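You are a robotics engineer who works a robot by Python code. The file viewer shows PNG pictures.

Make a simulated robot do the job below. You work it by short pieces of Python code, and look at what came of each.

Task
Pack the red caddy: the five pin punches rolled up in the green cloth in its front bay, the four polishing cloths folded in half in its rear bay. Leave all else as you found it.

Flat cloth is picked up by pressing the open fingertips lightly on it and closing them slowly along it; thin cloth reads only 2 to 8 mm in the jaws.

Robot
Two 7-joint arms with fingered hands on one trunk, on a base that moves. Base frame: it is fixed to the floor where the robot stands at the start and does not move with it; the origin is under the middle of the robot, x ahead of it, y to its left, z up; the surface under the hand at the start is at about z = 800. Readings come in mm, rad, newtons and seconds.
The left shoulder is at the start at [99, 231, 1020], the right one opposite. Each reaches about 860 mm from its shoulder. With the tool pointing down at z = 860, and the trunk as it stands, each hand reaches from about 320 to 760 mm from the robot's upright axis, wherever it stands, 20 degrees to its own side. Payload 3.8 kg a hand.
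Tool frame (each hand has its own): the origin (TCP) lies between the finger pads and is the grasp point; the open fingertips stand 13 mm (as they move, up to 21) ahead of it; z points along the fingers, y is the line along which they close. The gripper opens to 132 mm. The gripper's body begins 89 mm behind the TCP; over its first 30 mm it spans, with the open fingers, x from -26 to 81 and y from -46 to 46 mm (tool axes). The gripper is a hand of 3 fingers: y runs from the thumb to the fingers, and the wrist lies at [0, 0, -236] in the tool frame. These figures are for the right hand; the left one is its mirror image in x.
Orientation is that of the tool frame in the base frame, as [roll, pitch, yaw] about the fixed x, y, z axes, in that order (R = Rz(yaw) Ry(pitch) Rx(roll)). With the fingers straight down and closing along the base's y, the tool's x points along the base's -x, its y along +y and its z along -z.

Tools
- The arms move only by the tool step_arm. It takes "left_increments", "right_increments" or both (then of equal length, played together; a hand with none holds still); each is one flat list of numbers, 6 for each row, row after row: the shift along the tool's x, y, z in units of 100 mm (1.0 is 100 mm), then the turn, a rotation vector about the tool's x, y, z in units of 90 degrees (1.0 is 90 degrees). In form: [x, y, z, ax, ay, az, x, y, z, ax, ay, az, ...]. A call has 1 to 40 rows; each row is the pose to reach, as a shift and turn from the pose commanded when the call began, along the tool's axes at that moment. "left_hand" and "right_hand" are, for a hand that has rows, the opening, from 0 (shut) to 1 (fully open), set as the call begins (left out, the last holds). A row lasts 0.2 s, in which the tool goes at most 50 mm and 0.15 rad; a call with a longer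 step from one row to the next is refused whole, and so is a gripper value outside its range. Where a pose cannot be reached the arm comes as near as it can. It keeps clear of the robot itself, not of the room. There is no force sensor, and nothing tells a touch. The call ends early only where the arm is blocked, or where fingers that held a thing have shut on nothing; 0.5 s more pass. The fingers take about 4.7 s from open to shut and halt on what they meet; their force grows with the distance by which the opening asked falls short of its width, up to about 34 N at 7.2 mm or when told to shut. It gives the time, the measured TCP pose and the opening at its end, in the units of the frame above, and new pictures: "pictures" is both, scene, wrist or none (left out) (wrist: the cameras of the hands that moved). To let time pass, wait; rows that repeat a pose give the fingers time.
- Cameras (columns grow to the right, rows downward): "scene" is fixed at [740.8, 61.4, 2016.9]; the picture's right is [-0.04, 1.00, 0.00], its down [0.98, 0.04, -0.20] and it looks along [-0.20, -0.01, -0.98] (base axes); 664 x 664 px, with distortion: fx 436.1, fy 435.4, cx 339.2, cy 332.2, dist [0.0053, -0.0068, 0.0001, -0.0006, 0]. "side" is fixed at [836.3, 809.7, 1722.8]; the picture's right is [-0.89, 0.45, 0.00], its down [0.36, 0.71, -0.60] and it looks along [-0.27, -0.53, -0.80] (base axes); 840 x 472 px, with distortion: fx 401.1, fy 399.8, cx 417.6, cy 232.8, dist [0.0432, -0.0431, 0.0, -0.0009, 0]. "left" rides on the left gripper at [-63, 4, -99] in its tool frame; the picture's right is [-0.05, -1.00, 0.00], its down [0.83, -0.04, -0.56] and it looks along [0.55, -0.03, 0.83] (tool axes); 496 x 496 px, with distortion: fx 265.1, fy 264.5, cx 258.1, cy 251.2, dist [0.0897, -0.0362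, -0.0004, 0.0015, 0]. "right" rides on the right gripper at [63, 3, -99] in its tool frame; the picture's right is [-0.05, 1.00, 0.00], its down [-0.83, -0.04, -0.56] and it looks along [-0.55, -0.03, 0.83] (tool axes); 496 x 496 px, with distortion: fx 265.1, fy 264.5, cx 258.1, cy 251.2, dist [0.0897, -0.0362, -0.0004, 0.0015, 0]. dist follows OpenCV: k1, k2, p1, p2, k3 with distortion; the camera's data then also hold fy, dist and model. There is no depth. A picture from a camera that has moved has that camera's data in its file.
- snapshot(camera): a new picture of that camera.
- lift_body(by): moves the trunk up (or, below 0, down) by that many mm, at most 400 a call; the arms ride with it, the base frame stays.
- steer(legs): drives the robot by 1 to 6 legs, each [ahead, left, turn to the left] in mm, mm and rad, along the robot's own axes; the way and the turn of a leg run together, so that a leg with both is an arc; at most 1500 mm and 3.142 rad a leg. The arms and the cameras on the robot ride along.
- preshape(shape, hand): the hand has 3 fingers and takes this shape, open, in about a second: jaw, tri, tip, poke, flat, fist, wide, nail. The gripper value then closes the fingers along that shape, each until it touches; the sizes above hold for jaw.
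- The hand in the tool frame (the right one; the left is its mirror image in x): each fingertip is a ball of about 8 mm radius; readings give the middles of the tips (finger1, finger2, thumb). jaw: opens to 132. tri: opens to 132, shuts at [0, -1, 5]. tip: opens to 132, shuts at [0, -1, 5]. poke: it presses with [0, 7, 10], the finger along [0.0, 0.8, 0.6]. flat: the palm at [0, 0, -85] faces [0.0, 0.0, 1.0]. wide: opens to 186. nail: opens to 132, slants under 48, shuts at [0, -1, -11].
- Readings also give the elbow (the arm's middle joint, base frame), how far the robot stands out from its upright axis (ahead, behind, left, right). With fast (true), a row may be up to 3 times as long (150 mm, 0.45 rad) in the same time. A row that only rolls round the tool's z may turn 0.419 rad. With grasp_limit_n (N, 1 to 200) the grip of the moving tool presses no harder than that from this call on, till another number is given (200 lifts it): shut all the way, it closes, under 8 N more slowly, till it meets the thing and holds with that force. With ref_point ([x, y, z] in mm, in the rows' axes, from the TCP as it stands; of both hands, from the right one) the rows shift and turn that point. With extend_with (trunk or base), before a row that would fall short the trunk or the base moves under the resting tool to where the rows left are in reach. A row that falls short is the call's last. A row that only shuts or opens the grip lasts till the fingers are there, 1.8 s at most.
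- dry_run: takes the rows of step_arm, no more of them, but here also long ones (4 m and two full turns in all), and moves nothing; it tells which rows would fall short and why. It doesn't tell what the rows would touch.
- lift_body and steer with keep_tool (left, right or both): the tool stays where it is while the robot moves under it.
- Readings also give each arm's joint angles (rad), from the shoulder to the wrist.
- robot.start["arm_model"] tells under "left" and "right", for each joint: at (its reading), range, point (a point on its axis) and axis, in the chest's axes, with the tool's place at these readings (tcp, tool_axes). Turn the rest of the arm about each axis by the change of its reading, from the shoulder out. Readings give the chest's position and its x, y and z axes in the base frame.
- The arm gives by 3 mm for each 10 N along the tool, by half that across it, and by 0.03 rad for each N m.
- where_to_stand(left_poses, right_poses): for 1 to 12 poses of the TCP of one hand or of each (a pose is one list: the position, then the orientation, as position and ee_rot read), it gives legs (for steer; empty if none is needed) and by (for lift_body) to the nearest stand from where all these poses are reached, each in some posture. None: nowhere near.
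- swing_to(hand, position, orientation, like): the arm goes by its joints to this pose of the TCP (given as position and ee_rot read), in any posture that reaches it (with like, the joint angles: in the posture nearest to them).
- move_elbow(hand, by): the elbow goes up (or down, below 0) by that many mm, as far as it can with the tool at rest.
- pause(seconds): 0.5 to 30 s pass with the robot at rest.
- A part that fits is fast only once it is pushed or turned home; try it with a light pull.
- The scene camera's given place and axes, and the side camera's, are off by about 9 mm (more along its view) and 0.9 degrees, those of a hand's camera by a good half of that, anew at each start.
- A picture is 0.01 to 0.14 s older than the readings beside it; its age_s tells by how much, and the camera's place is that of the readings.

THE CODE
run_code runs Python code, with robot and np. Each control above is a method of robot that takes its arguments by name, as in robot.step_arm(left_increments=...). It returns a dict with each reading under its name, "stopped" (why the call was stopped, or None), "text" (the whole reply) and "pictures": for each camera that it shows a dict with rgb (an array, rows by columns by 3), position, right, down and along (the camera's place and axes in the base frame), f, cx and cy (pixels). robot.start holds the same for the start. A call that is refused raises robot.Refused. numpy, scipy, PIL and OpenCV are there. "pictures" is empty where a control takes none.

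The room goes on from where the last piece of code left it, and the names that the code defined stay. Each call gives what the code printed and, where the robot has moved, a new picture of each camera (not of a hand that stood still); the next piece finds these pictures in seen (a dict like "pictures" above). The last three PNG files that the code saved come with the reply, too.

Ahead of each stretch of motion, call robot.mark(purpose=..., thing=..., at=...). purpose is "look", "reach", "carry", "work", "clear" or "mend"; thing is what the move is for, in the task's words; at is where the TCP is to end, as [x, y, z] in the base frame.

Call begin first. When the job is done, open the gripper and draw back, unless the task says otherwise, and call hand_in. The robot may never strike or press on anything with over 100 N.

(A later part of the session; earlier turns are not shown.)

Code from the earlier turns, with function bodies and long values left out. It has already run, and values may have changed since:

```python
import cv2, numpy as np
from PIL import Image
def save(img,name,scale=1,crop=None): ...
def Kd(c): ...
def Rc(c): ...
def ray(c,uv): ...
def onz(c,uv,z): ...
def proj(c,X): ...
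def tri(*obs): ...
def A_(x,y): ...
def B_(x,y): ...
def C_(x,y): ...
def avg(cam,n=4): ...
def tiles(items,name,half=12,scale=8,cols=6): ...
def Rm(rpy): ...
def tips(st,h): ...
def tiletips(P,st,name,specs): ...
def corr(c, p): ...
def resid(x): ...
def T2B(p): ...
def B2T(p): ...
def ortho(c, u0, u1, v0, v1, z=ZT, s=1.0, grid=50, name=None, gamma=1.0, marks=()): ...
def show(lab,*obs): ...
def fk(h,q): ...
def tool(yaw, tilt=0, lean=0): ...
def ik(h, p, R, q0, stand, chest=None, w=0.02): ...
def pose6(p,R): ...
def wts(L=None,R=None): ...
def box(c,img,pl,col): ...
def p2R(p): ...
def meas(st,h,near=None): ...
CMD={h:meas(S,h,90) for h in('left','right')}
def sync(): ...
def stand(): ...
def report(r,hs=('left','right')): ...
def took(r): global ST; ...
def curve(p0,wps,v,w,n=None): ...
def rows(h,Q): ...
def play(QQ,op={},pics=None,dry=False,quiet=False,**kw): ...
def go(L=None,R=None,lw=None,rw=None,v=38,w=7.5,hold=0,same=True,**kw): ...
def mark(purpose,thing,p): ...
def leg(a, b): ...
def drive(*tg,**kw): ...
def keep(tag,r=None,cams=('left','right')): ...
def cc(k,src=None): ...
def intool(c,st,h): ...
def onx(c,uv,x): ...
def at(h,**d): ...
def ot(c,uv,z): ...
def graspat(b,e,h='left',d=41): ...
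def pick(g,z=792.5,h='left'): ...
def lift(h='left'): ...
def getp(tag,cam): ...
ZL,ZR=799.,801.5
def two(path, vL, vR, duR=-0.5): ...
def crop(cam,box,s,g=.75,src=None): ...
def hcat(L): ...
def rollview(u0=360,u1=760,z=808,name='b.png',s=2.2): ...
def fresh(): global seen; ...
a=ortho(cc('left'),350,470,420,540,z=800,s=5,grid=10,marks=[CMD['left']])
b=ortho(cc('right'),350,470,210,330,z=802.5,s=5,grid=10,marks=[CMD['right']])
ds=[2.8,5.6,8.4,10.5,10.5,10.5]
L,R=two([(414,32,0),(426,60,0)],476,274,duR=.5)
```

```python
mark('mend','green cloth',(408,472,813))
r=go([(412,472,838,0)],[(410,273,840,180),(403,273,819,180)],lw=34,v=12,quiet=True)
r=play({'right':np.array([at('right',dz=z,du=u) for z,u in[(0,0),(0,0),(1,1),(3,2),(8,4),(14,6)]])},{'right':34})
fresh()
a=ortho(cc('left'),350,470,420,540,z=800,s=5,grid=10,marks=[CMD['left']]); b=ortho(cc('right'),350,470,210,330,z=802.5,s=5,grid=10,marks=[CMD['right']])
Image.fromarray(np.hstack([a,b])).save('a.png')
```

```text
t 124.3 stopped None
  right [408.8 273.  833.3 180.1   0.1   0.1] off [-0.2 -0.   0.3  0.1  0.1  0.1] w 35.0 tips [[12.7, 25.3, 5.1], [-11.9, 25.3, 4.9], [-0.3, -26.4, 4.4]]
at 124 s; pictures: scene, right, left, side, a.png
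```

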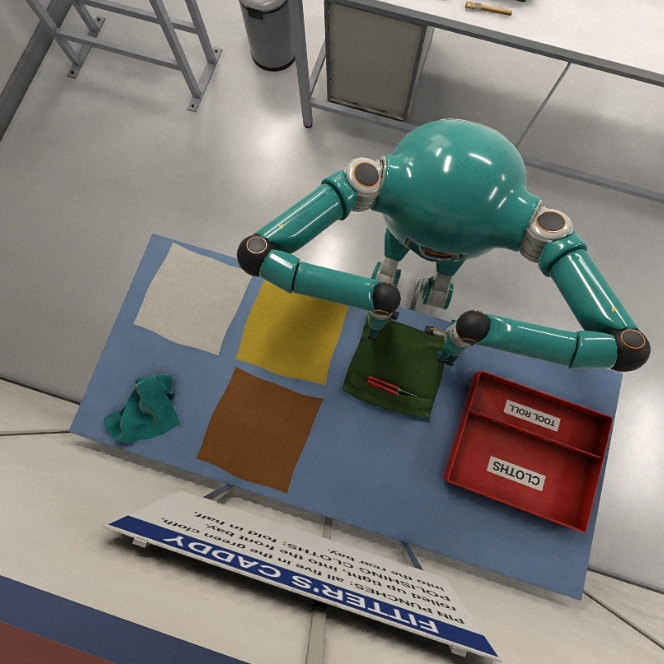

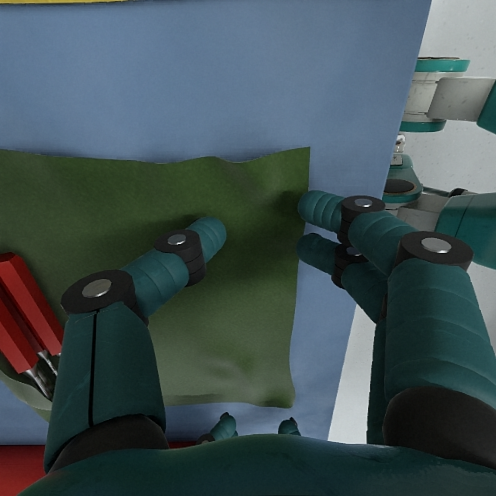

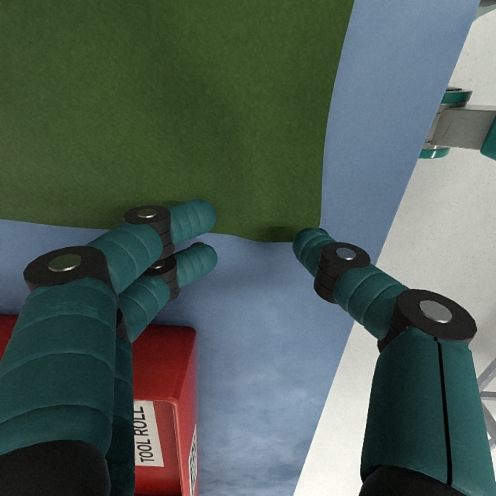

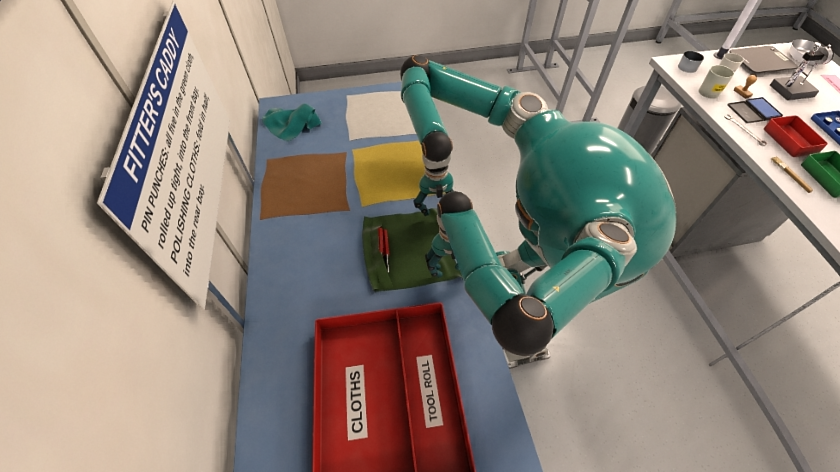

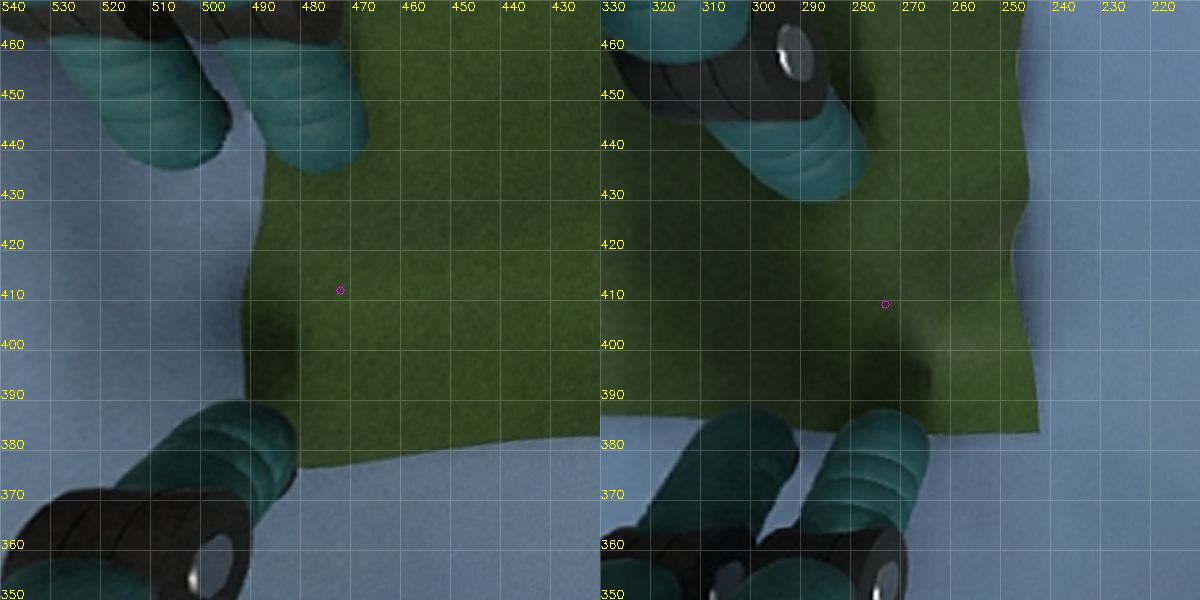

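```python
r=go([(407,460,826,0),(406,459,811.5,0)],[(412,273,825,180),(412.5,273,812.8,180)],v=10)
mark('work','green cloth',(690,460,813))
ds=[2.8,5.6,8.4,11.2,14,17,17,17]
r=play({h:np.array([at(h,du=d) for d in ds]) for h in CMD},{'left':0,'right':0},grasp_limit_n=15)
L,R=two([(427,32,0),(440,62,0)],459.5,272.5,duR=5)
r=go(L,R,v=14)
fresh(); Image.fromarray(hcat([crop('right',(160,110,400,440),3),crop('left',(150,0,400,330),3)])).save('a.png')
```

```text
t 126.0 stopped None
  left [406.5 458.7 814.   -0.   -0.   -0.3] off [ 0.5 -0.3  2.5 -0.  -0.  -0.3] w 34.4 tips [[-12.3, 25.4, 4.7], [11.6, 25.2, 5.3], [-0.2, -25.5, 3.5]]
  right [412.  273.4 814.4 180.2  -0.1   0.1] off [-0.5  0.4  1.6  0.2 -0.1  0.1] w 35.0 tips [[12.7, 25.3, 5.1], [-11.9, 25.3, 4.9], [-0.3, -26.4, 4.4]]
t 128.1 stopped None
  left [423.9 458.4 813.9  -0.   -0.   -0.4] off [ 0.9 -0.6  2.4 -0.  -0.  -0.4] w 0.0 tips [[-12.3, 4.3, 4.4], [11.7, 2.9, 5.5], [-0.2, -11.9, 3.9]]
  right [429.4 273.6 815.7 180.2  -0.1   0.2] off [-0.1  0.6  2.9  0.2 -0.1  0.2] w 0.0 tips [[12.2, 9.2, 5.1], [-12.1, 5.3, 6.9], [-0.2, -6.6, 5.2]]
t 129.8 stopped None
  left [441.2 459.1 860.7  -0.2   0.1  -0.3] off [ 1.2 -0.4 -0.3 -0.2  0.1 -0.3] w 0.0 tips [[-12.2, 1.0, 5.4], [12.8, 3.1, 4.0], [-0.5, -9.2, 3.6]]
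  right [445.4 273.1 863.5 180.2   0.1   0.1] off [0.4 0.6 0.  0.2 0.1 0.1] w 0.0 tips [[12.1, 6.2, 5.2], [-12.0, 4.9, 4.8], [0.7, -3.8, 3.9]]
at 131 s; pictures: scene, right, left, side, a.png
```

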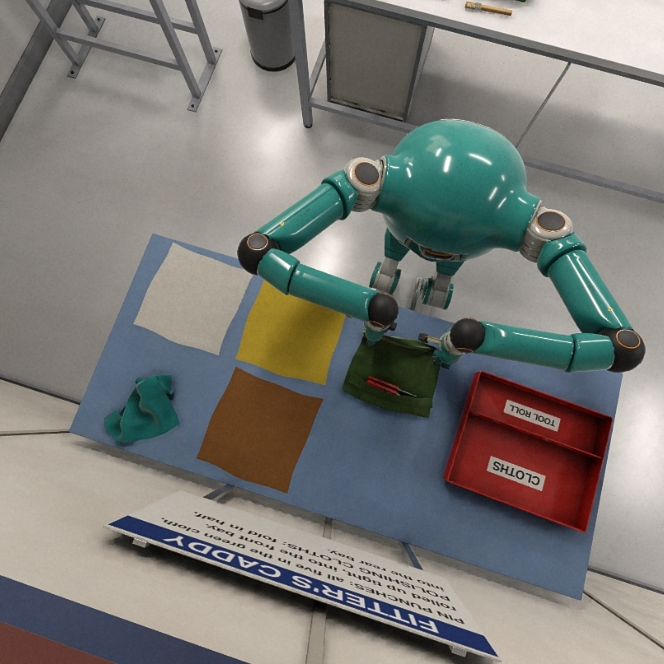

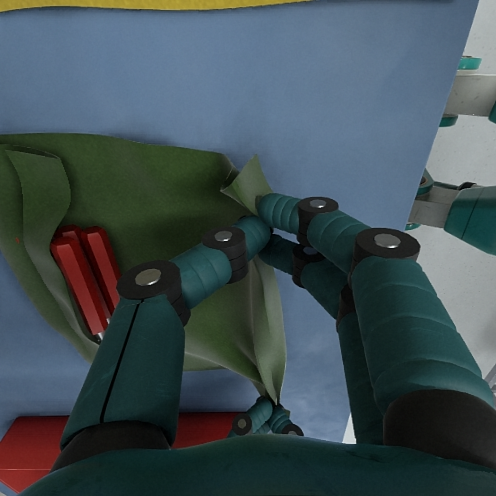

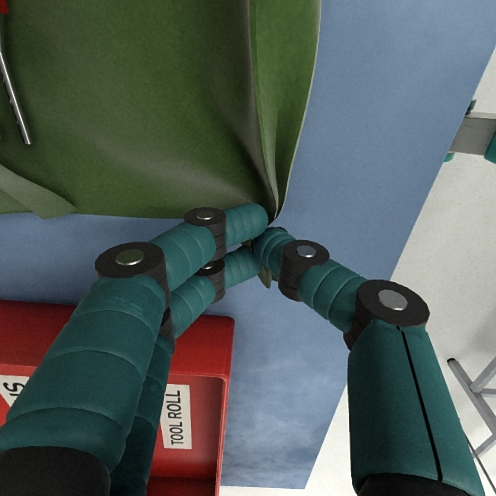

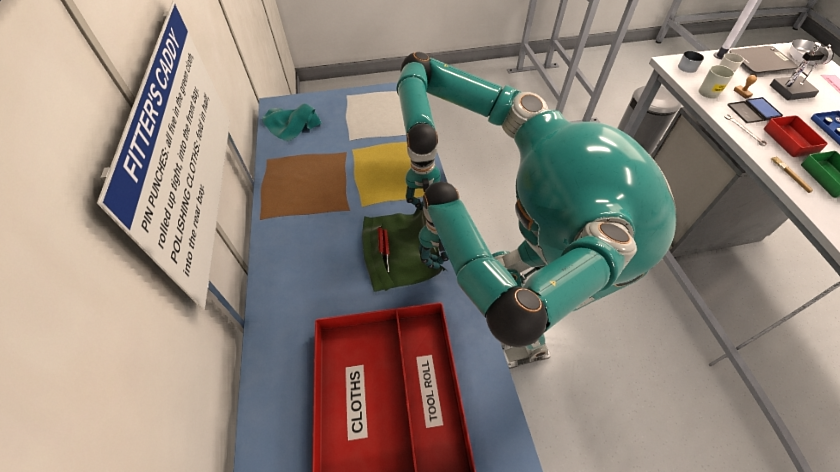

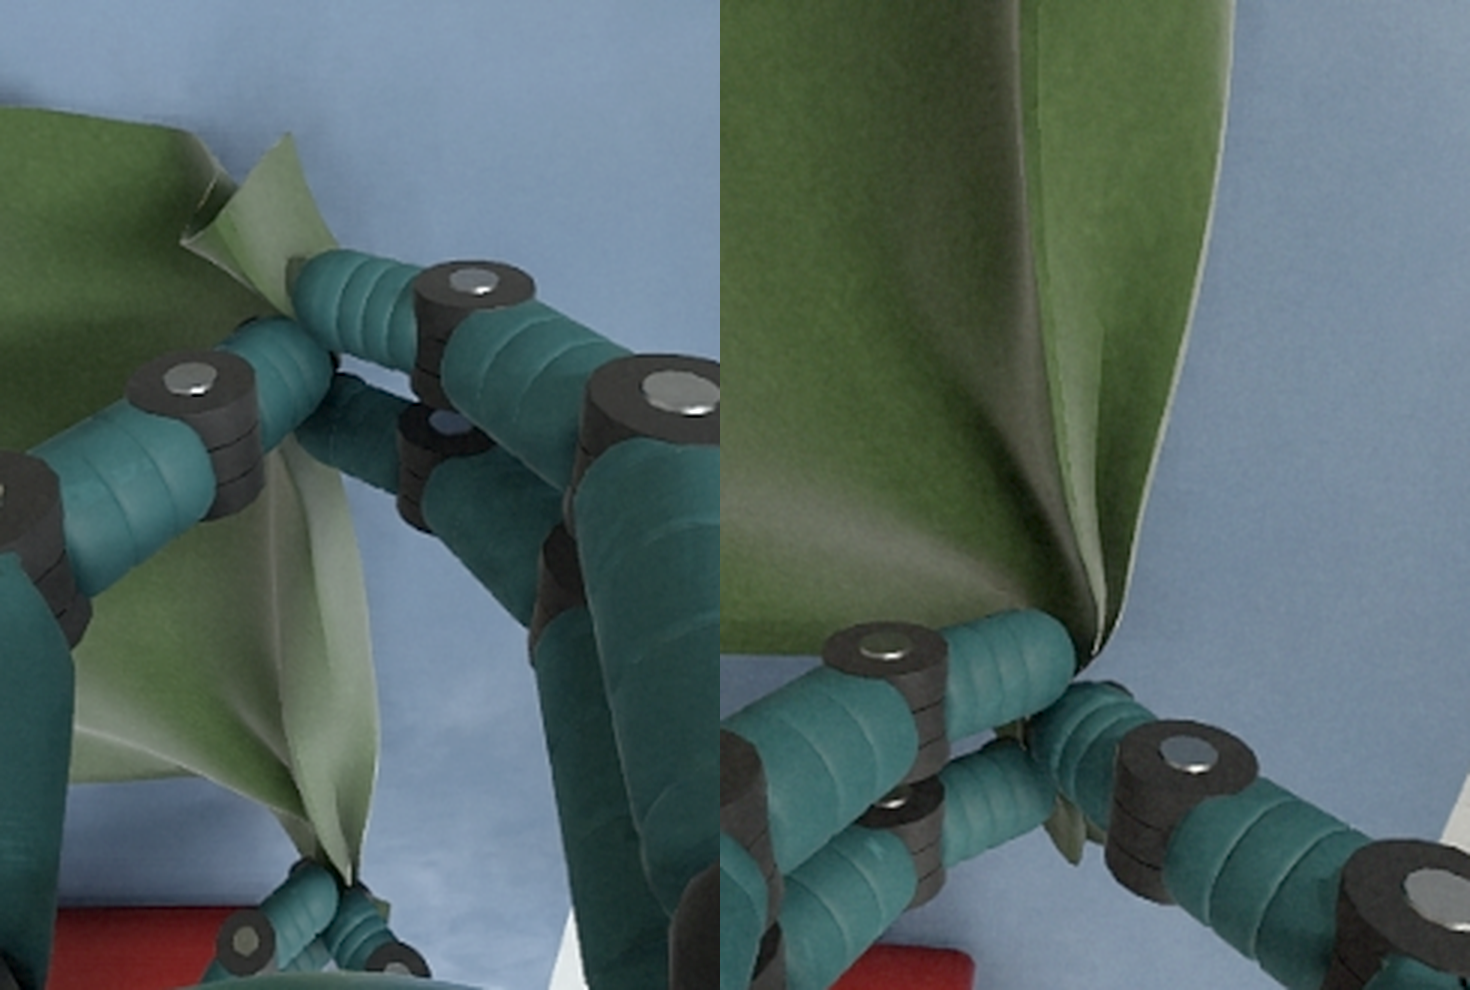

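```python
L,R=two([(490,112,0),(548,143,0),(590,150,0)],467,270,duR=3)
r=go(L,R,v=16)
fresh(); rollview(); 
```

```text
t 134.2 stopped None
  left [590.4 465.3 949.    0.1   0.3  -0.5] off [ 0.4 -1.7  0.   0.1  0.3 -0.5] w 0.0 tips [[-12.2, 1.0, 5.4], [12.8, 3.1, 4.0], [-0.5, -9.2, 3.6]]
  right [592.2 272.  952.  180.2   0.3   0.2] off [-0.8  2.   0.5  0.2  0.3  0.2] w 0.0 tips [[12.1, 6.2, 5.2], [-12.0, 4.9, 4.8], [-0.7, -4.7, 4.1]]
at 134 s; pictures: scene, right, left, side, b.png
```

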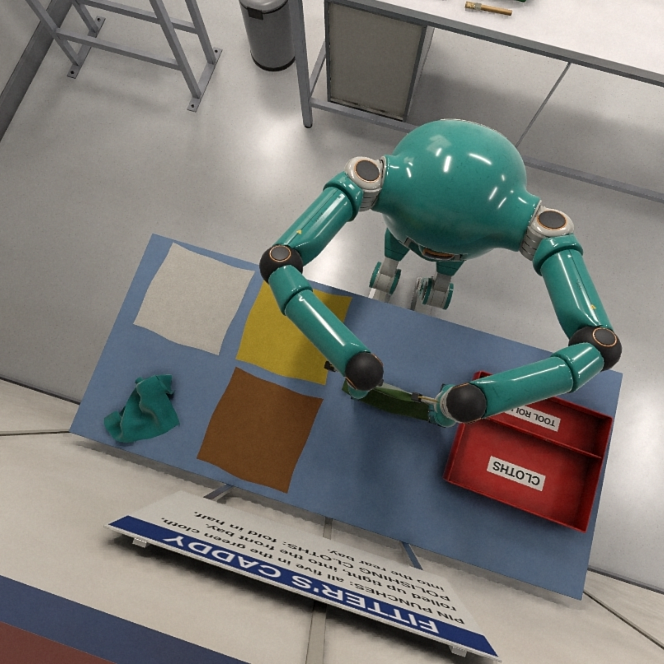

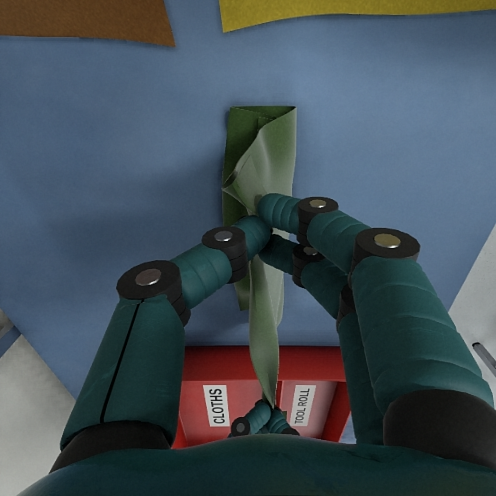

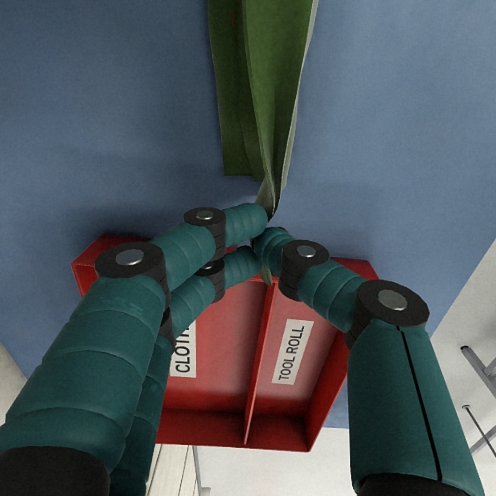

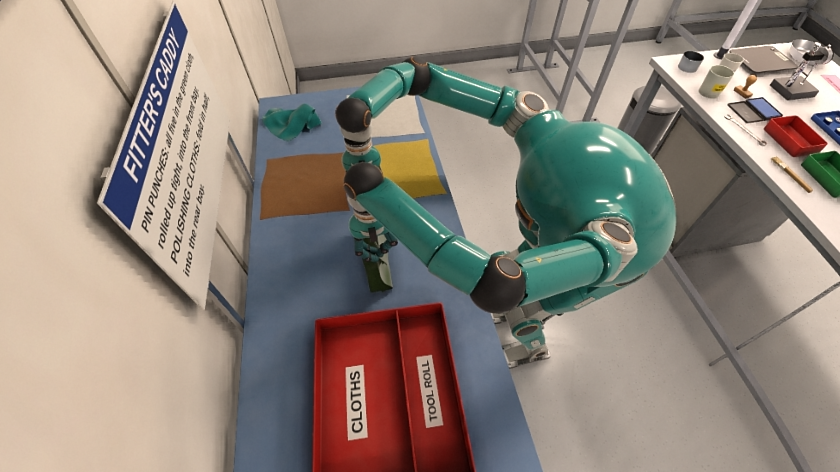

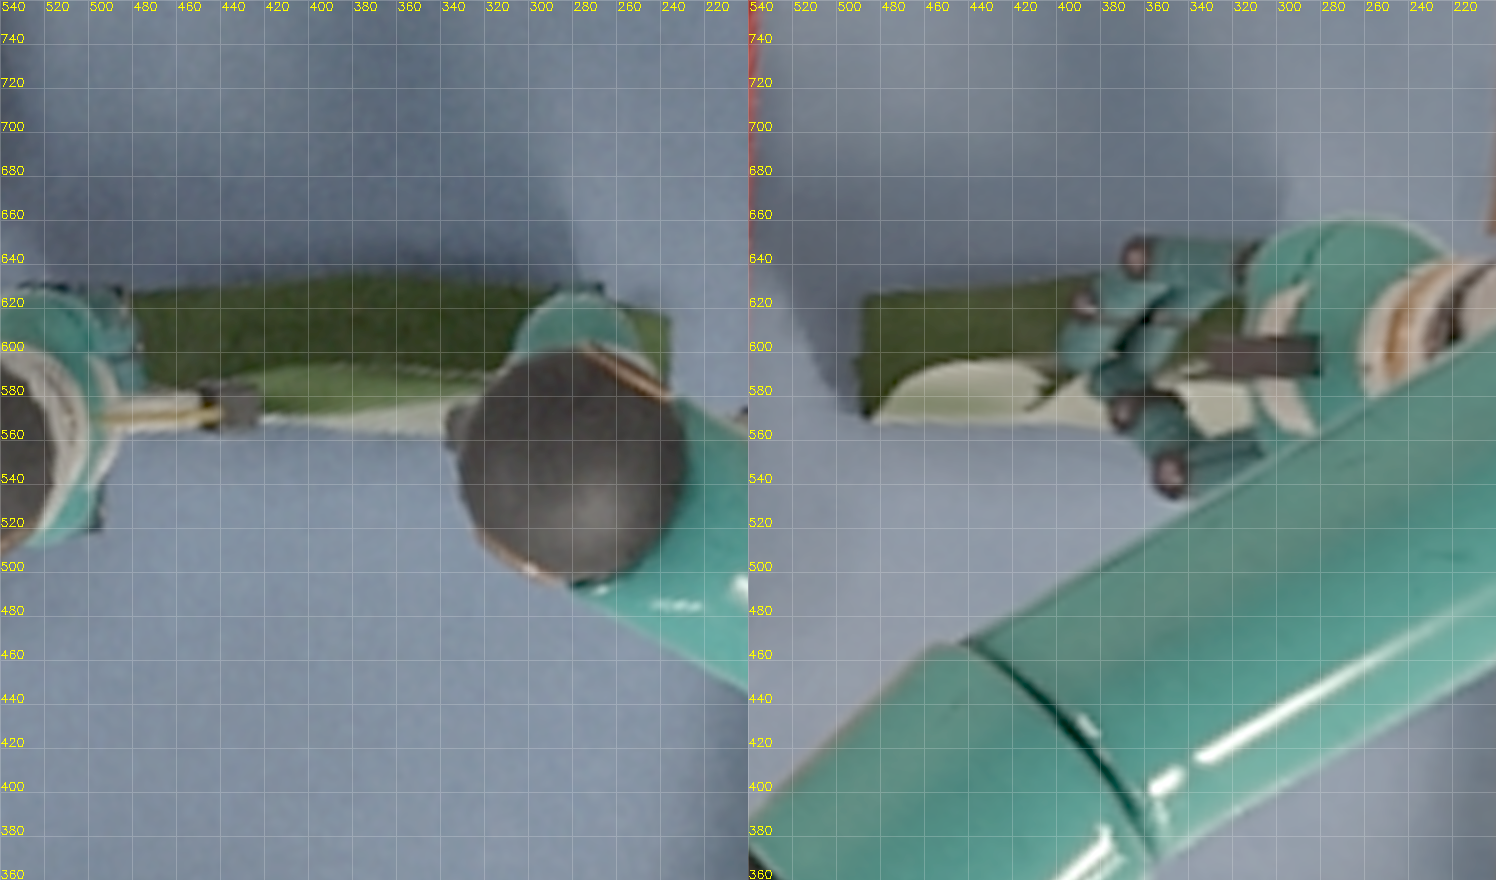

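```python
L,R=two([(620,135,0),(648,106,0),(672,56,0),(674,17,0)],463.5,269.5,duR=1)
r=go(L,R,v=16)
fresh(); rollview(500,780,s=2.6); Image.fromarray(hcat([crop('right',(150,110,450,440),2.6),crop('left',(150,0,450,330),2.6)])).save('a.png')
```

```text
t 137.5 stopped None
  left [674.8 462.  816.8   0.1   0.1  -0.1] off [ 0.8 -1.5  0.8  0.1  0.1 -0.1] w 0.0 tips [[-12.2, 1.0, 5.4], [12.8, 3.1, 4.0], [-0.5, -9.2, 3.6]]
  right [674.7 271.7 819.3 180.1   0.    0.3] off [-0.3  2.2  0.8  0.1  0.   0.3] w 0.0 tips [[12.1, 6.2, 5.2], [-12.0, 4.9, 4.8], [-0.3, -3.4, 3.9]]
at 138 s; pictures: scene, right, left, side, b.png, a.png
```

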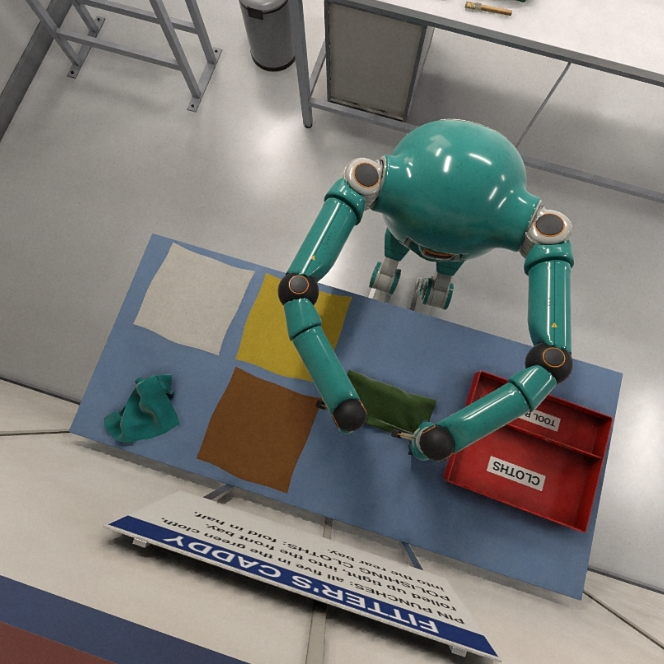

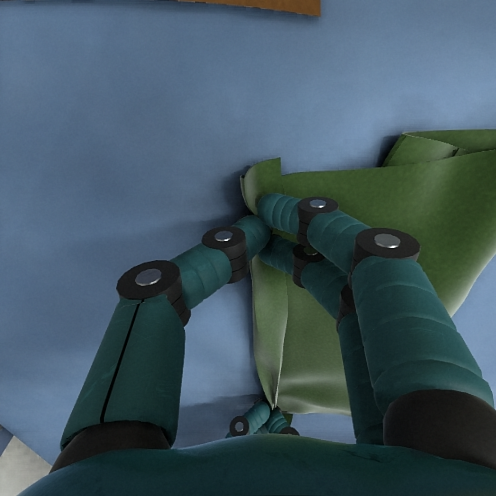

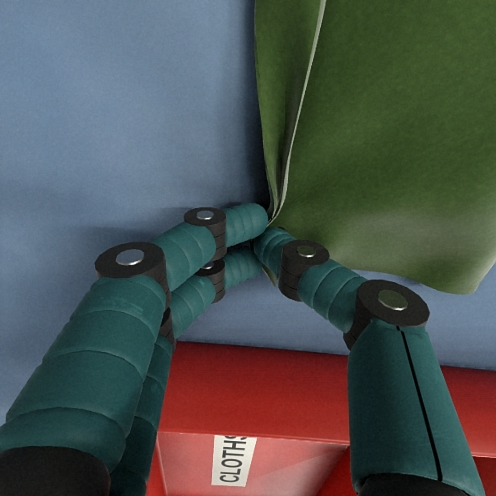

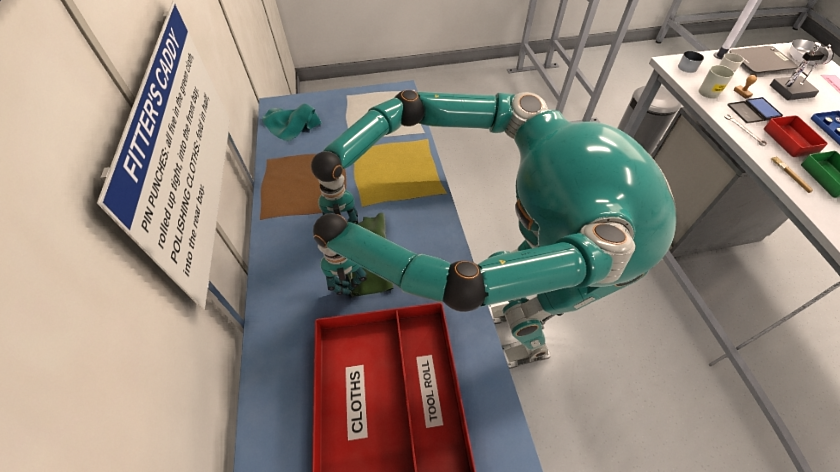

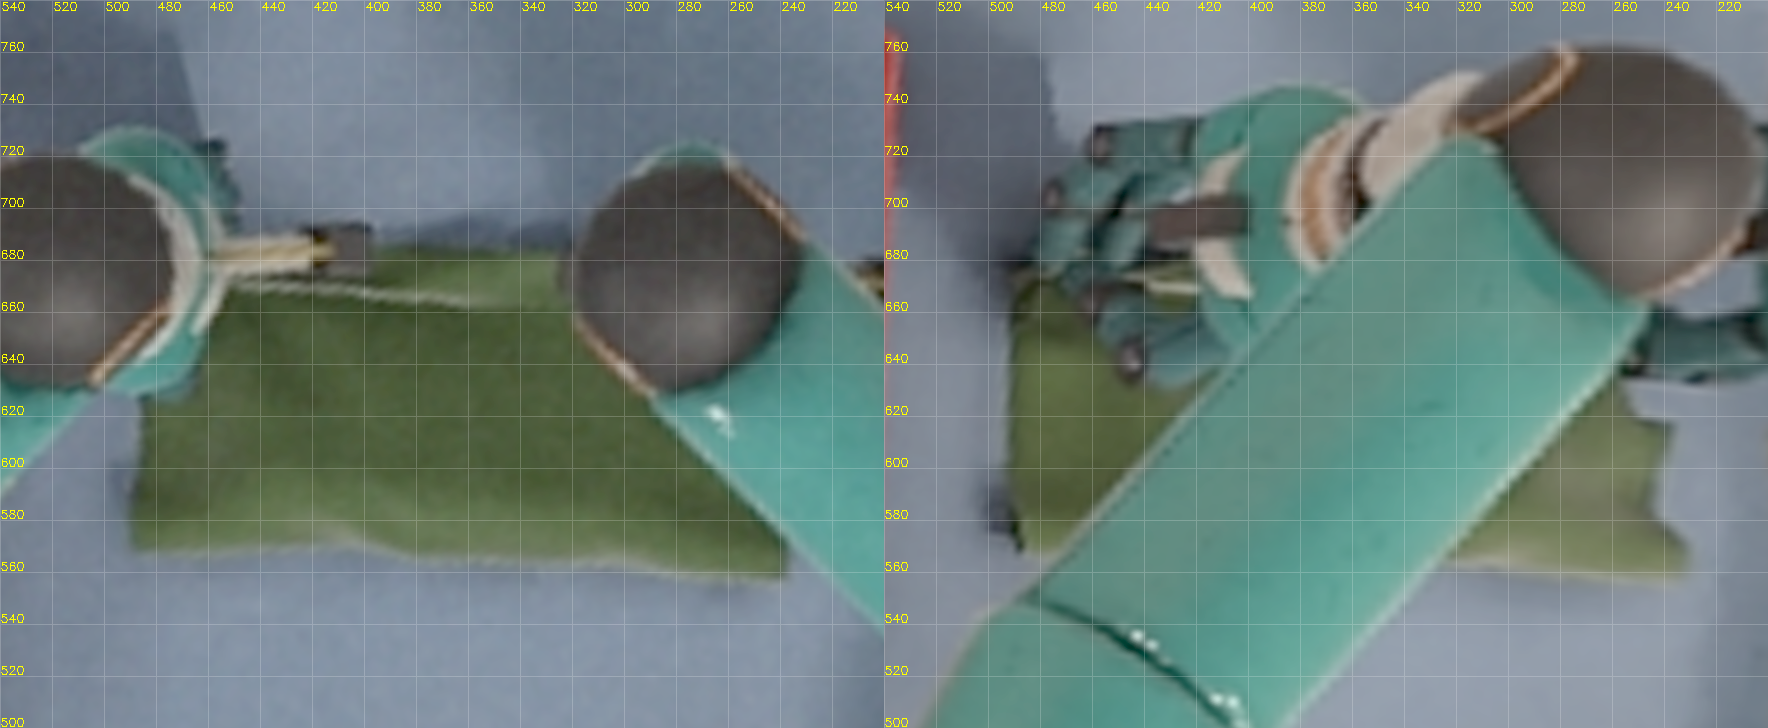

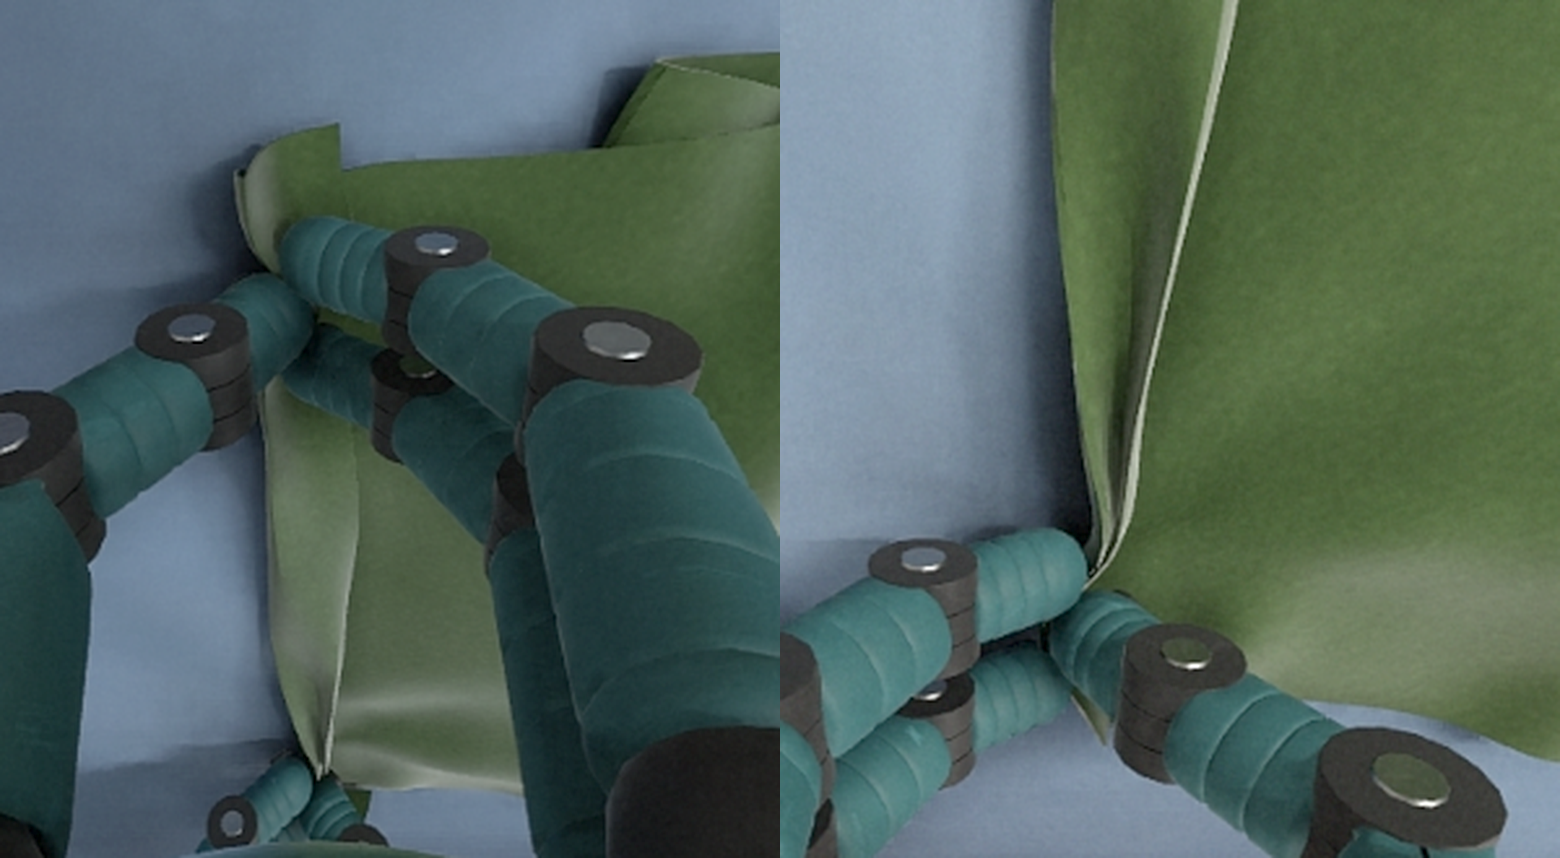

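```python
mark('work','green cloth',(742,462,818))
pth=[(676,15,-3),(679,15,-6),(683,16,-9),(687,17,-12),(692,17.2,-12),(699,17.3,-12),(707,17.4,-13),(715,17.5,-13),(723,17.7,-14),(731,18,-15),(739,18.2,-15),(746,19,-16),(752,23,-17),(754,32,-18),(752,44,-18),(748,54,-18)]
QL=np.array([(u,462,ZL+hh-.7,0,t,0) for u,hh,t in pth]); QR=np.array([(u+1,271,ZR+hh,180,t,0) for u,hh,t in pth])
r=play({'left':QL,'right':QR},{'left':22,'right':22})
fresh(); rollview(500,780,s=2.6); Image.fromarray(hcat([crop('right',(150,60,496,440),2.2),crop('left',(150,0,496,380),2.2)])).save('a.png')
```

```text
t 142.1 stopped None
  left [748.3 462.4 851.2   0.  -17.8  -0.2] off [ 0.3  0.4 -1.1  0.   0.2 -0.2] w 22.0 tips [[-12.0, 18.5, 4.4], [12.1, 18.4, 5.4], [0.0, -20.6, 3.7]]
  right [749.5 271.2 856.  179.8 -18.2   0.1] off [ 0.5  0.2  0.5 -0.2 -0.2  0.1] w 21.7 tips [[11.6, 19.1, 5.8], [-11.9, 19.0, 5.0], [0.7, -20.0, 3.5]]
at 142 s; pictures: scene, right, left, side, b.png, a.png
```

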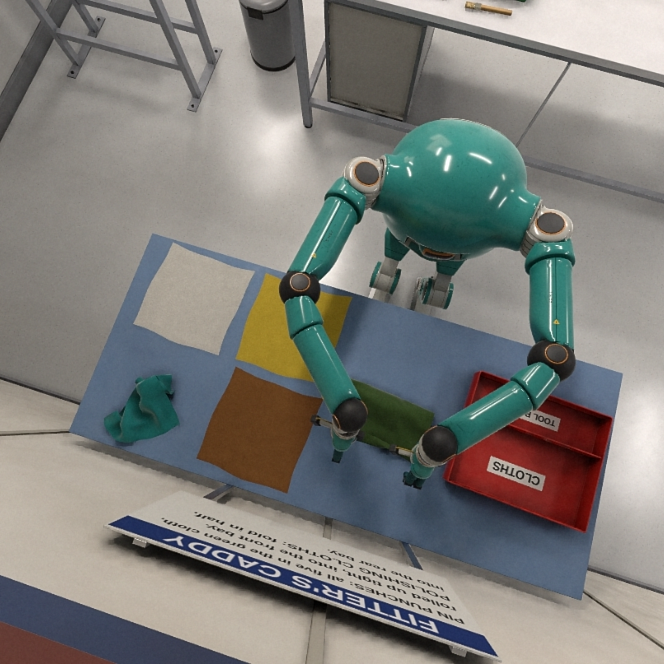

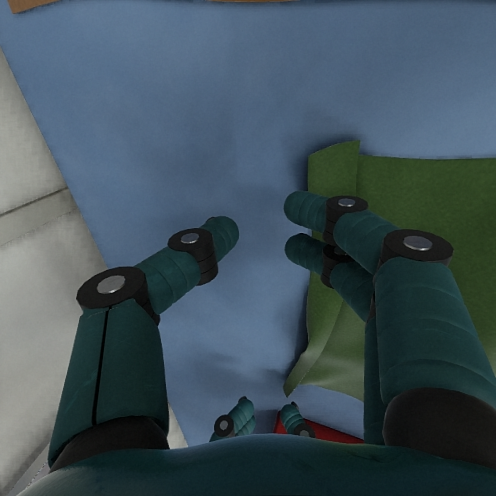

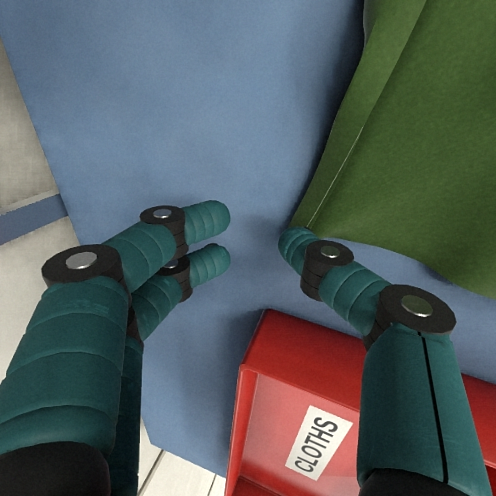

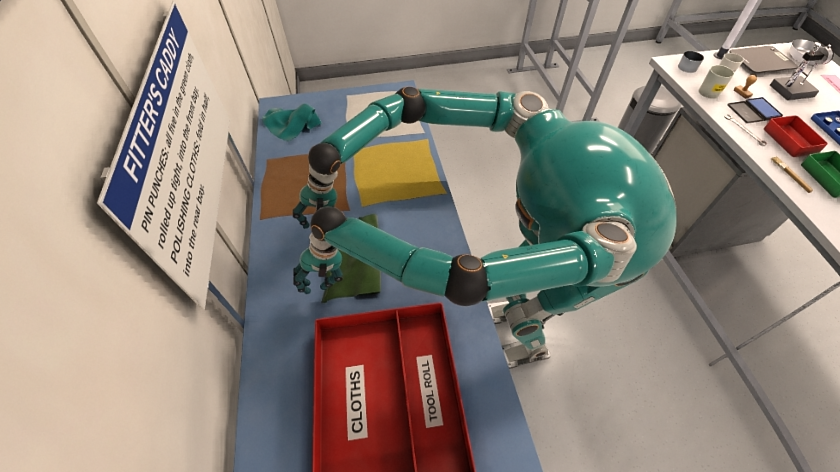

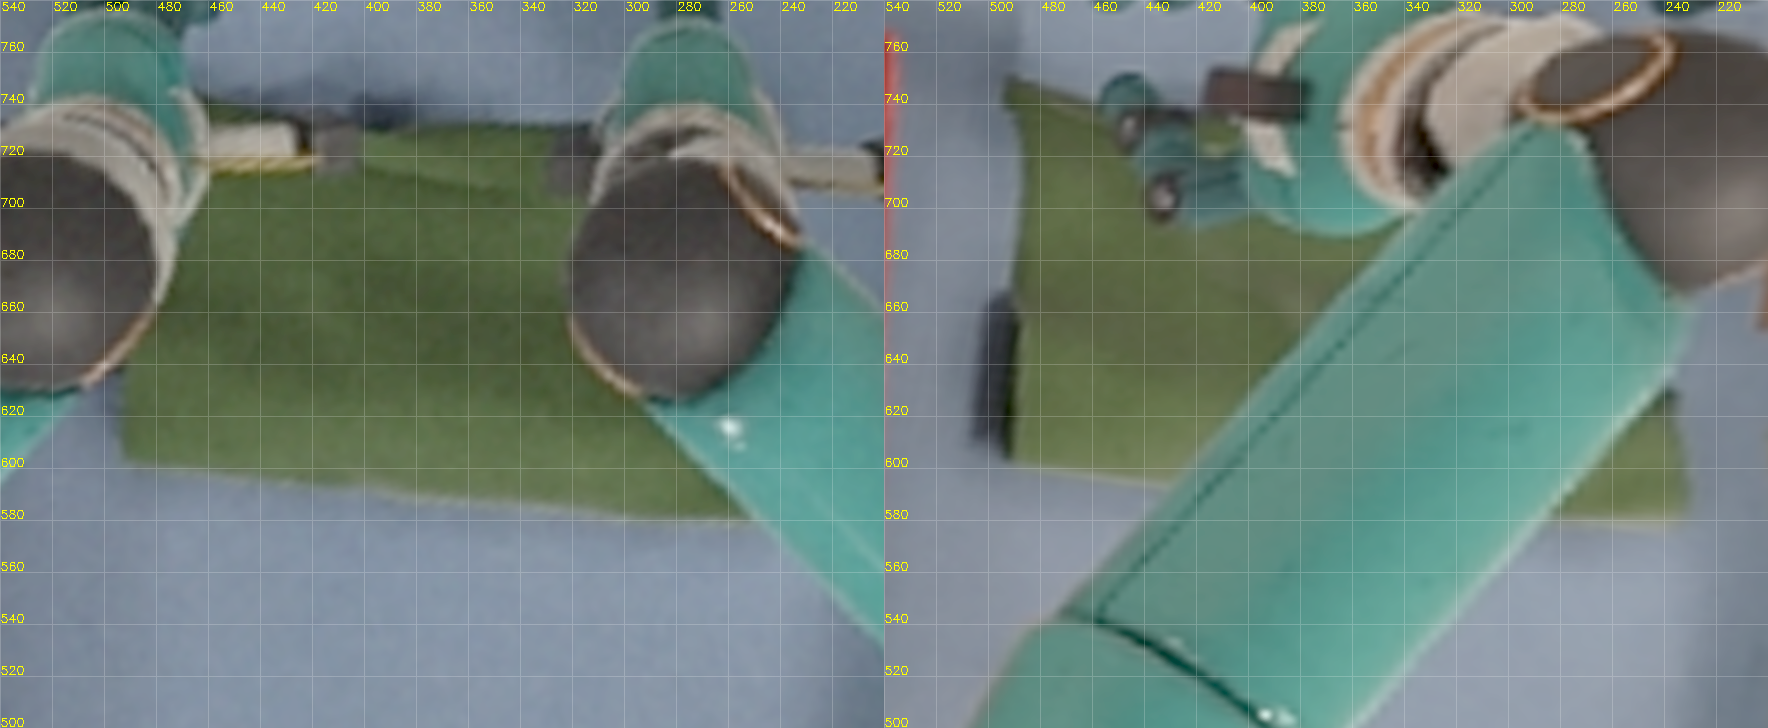

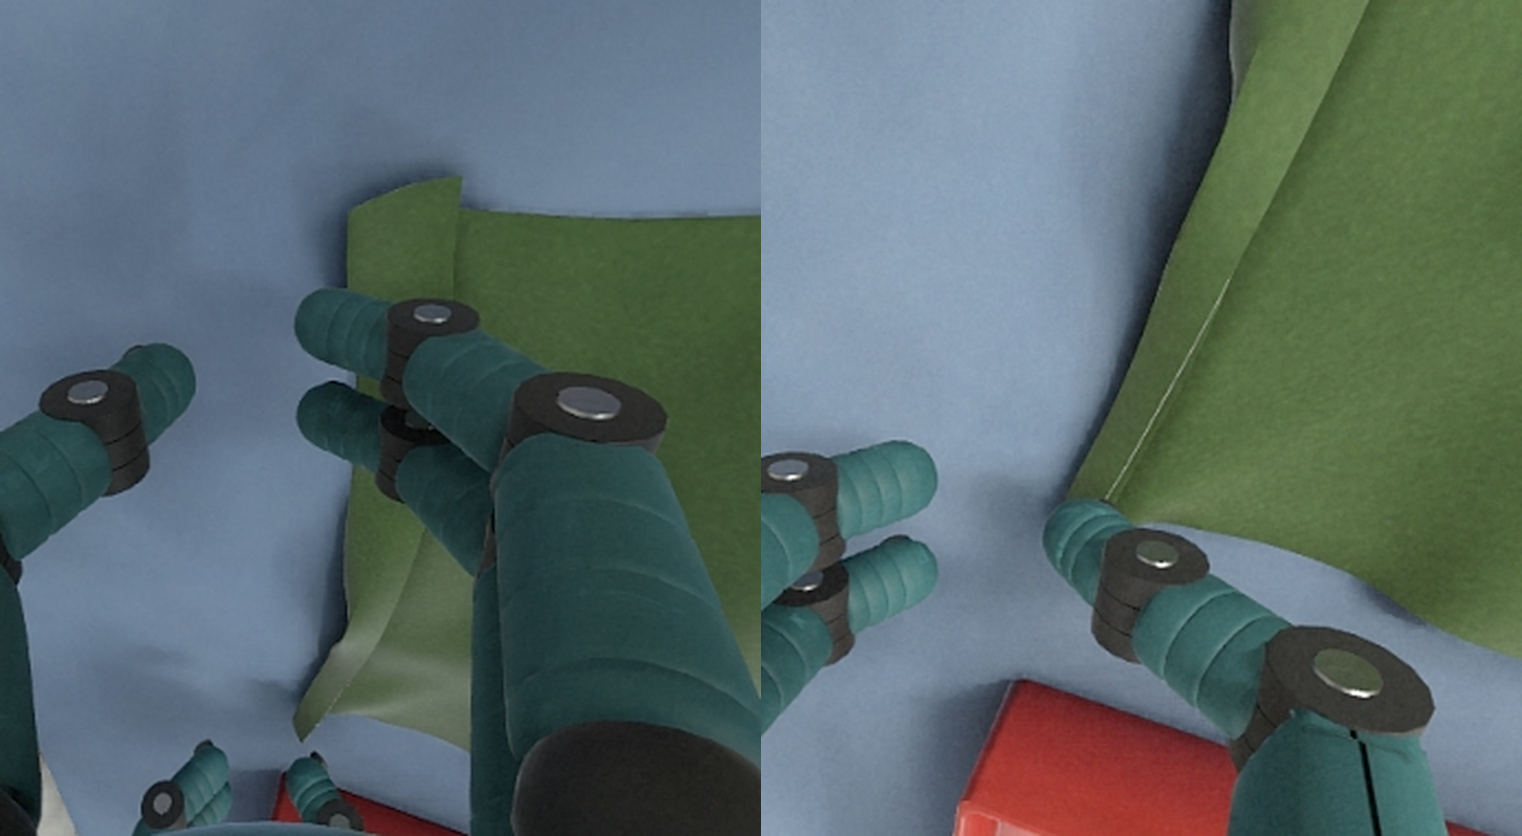

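```python
mark('reach','green cloth',(622,355,812))
r=robot.preshape(shape='nail',hand='right'); took(r)
QL=curve(CMD['left'],[(715,520,905,60,-8),(640,560,925,180,0)],30,8)
QR=curve(CMD['right'],[(690,315,880,178,-8),(622,355,862,175.2,0)],14,4)
print(len(QL),len(QR))
r=play({'left':QL,'right':QR},{'right':90,'left':34})
fresh(); rollview(500,780,s=2.6)
a=ortho(cc('left'),540,780,200,540,z=808,s=2.8,grid=20,gamma=.7); b=ortho(cc('right'),540,780,200,540,z=810,s=2.8,grid=20,gamma=.7,marks=[CMD['right']])
Image.fromarray(np.hstack([a,b])).save('a.png')
```

```text
29 14
t 149.1 stopped None
  left [640.9 559.8 924.1 179.9   0.2  -0.2] off [ 0.9 -0.2 -0.9 -0.1  0.2 -0.2] w 33.5 tips [[-12.7, 24.8, 5.2], [12.3, 25.7, 4.9], [-0.3, -25.6, 4.7]]
  right [622.2 354.8 862.  175.1  -0.1   0.2] off [ 0.2 -0.2  0.  -0.1 -0.1  0.2] w 90.5 tips [[12.4, 52.5, 6.2], [-11.9, 52.8, 5.4], [0.0, -54.5, 3.7]]
at 149 s; pictures: scene, right, left, side, b.png, a.png
```

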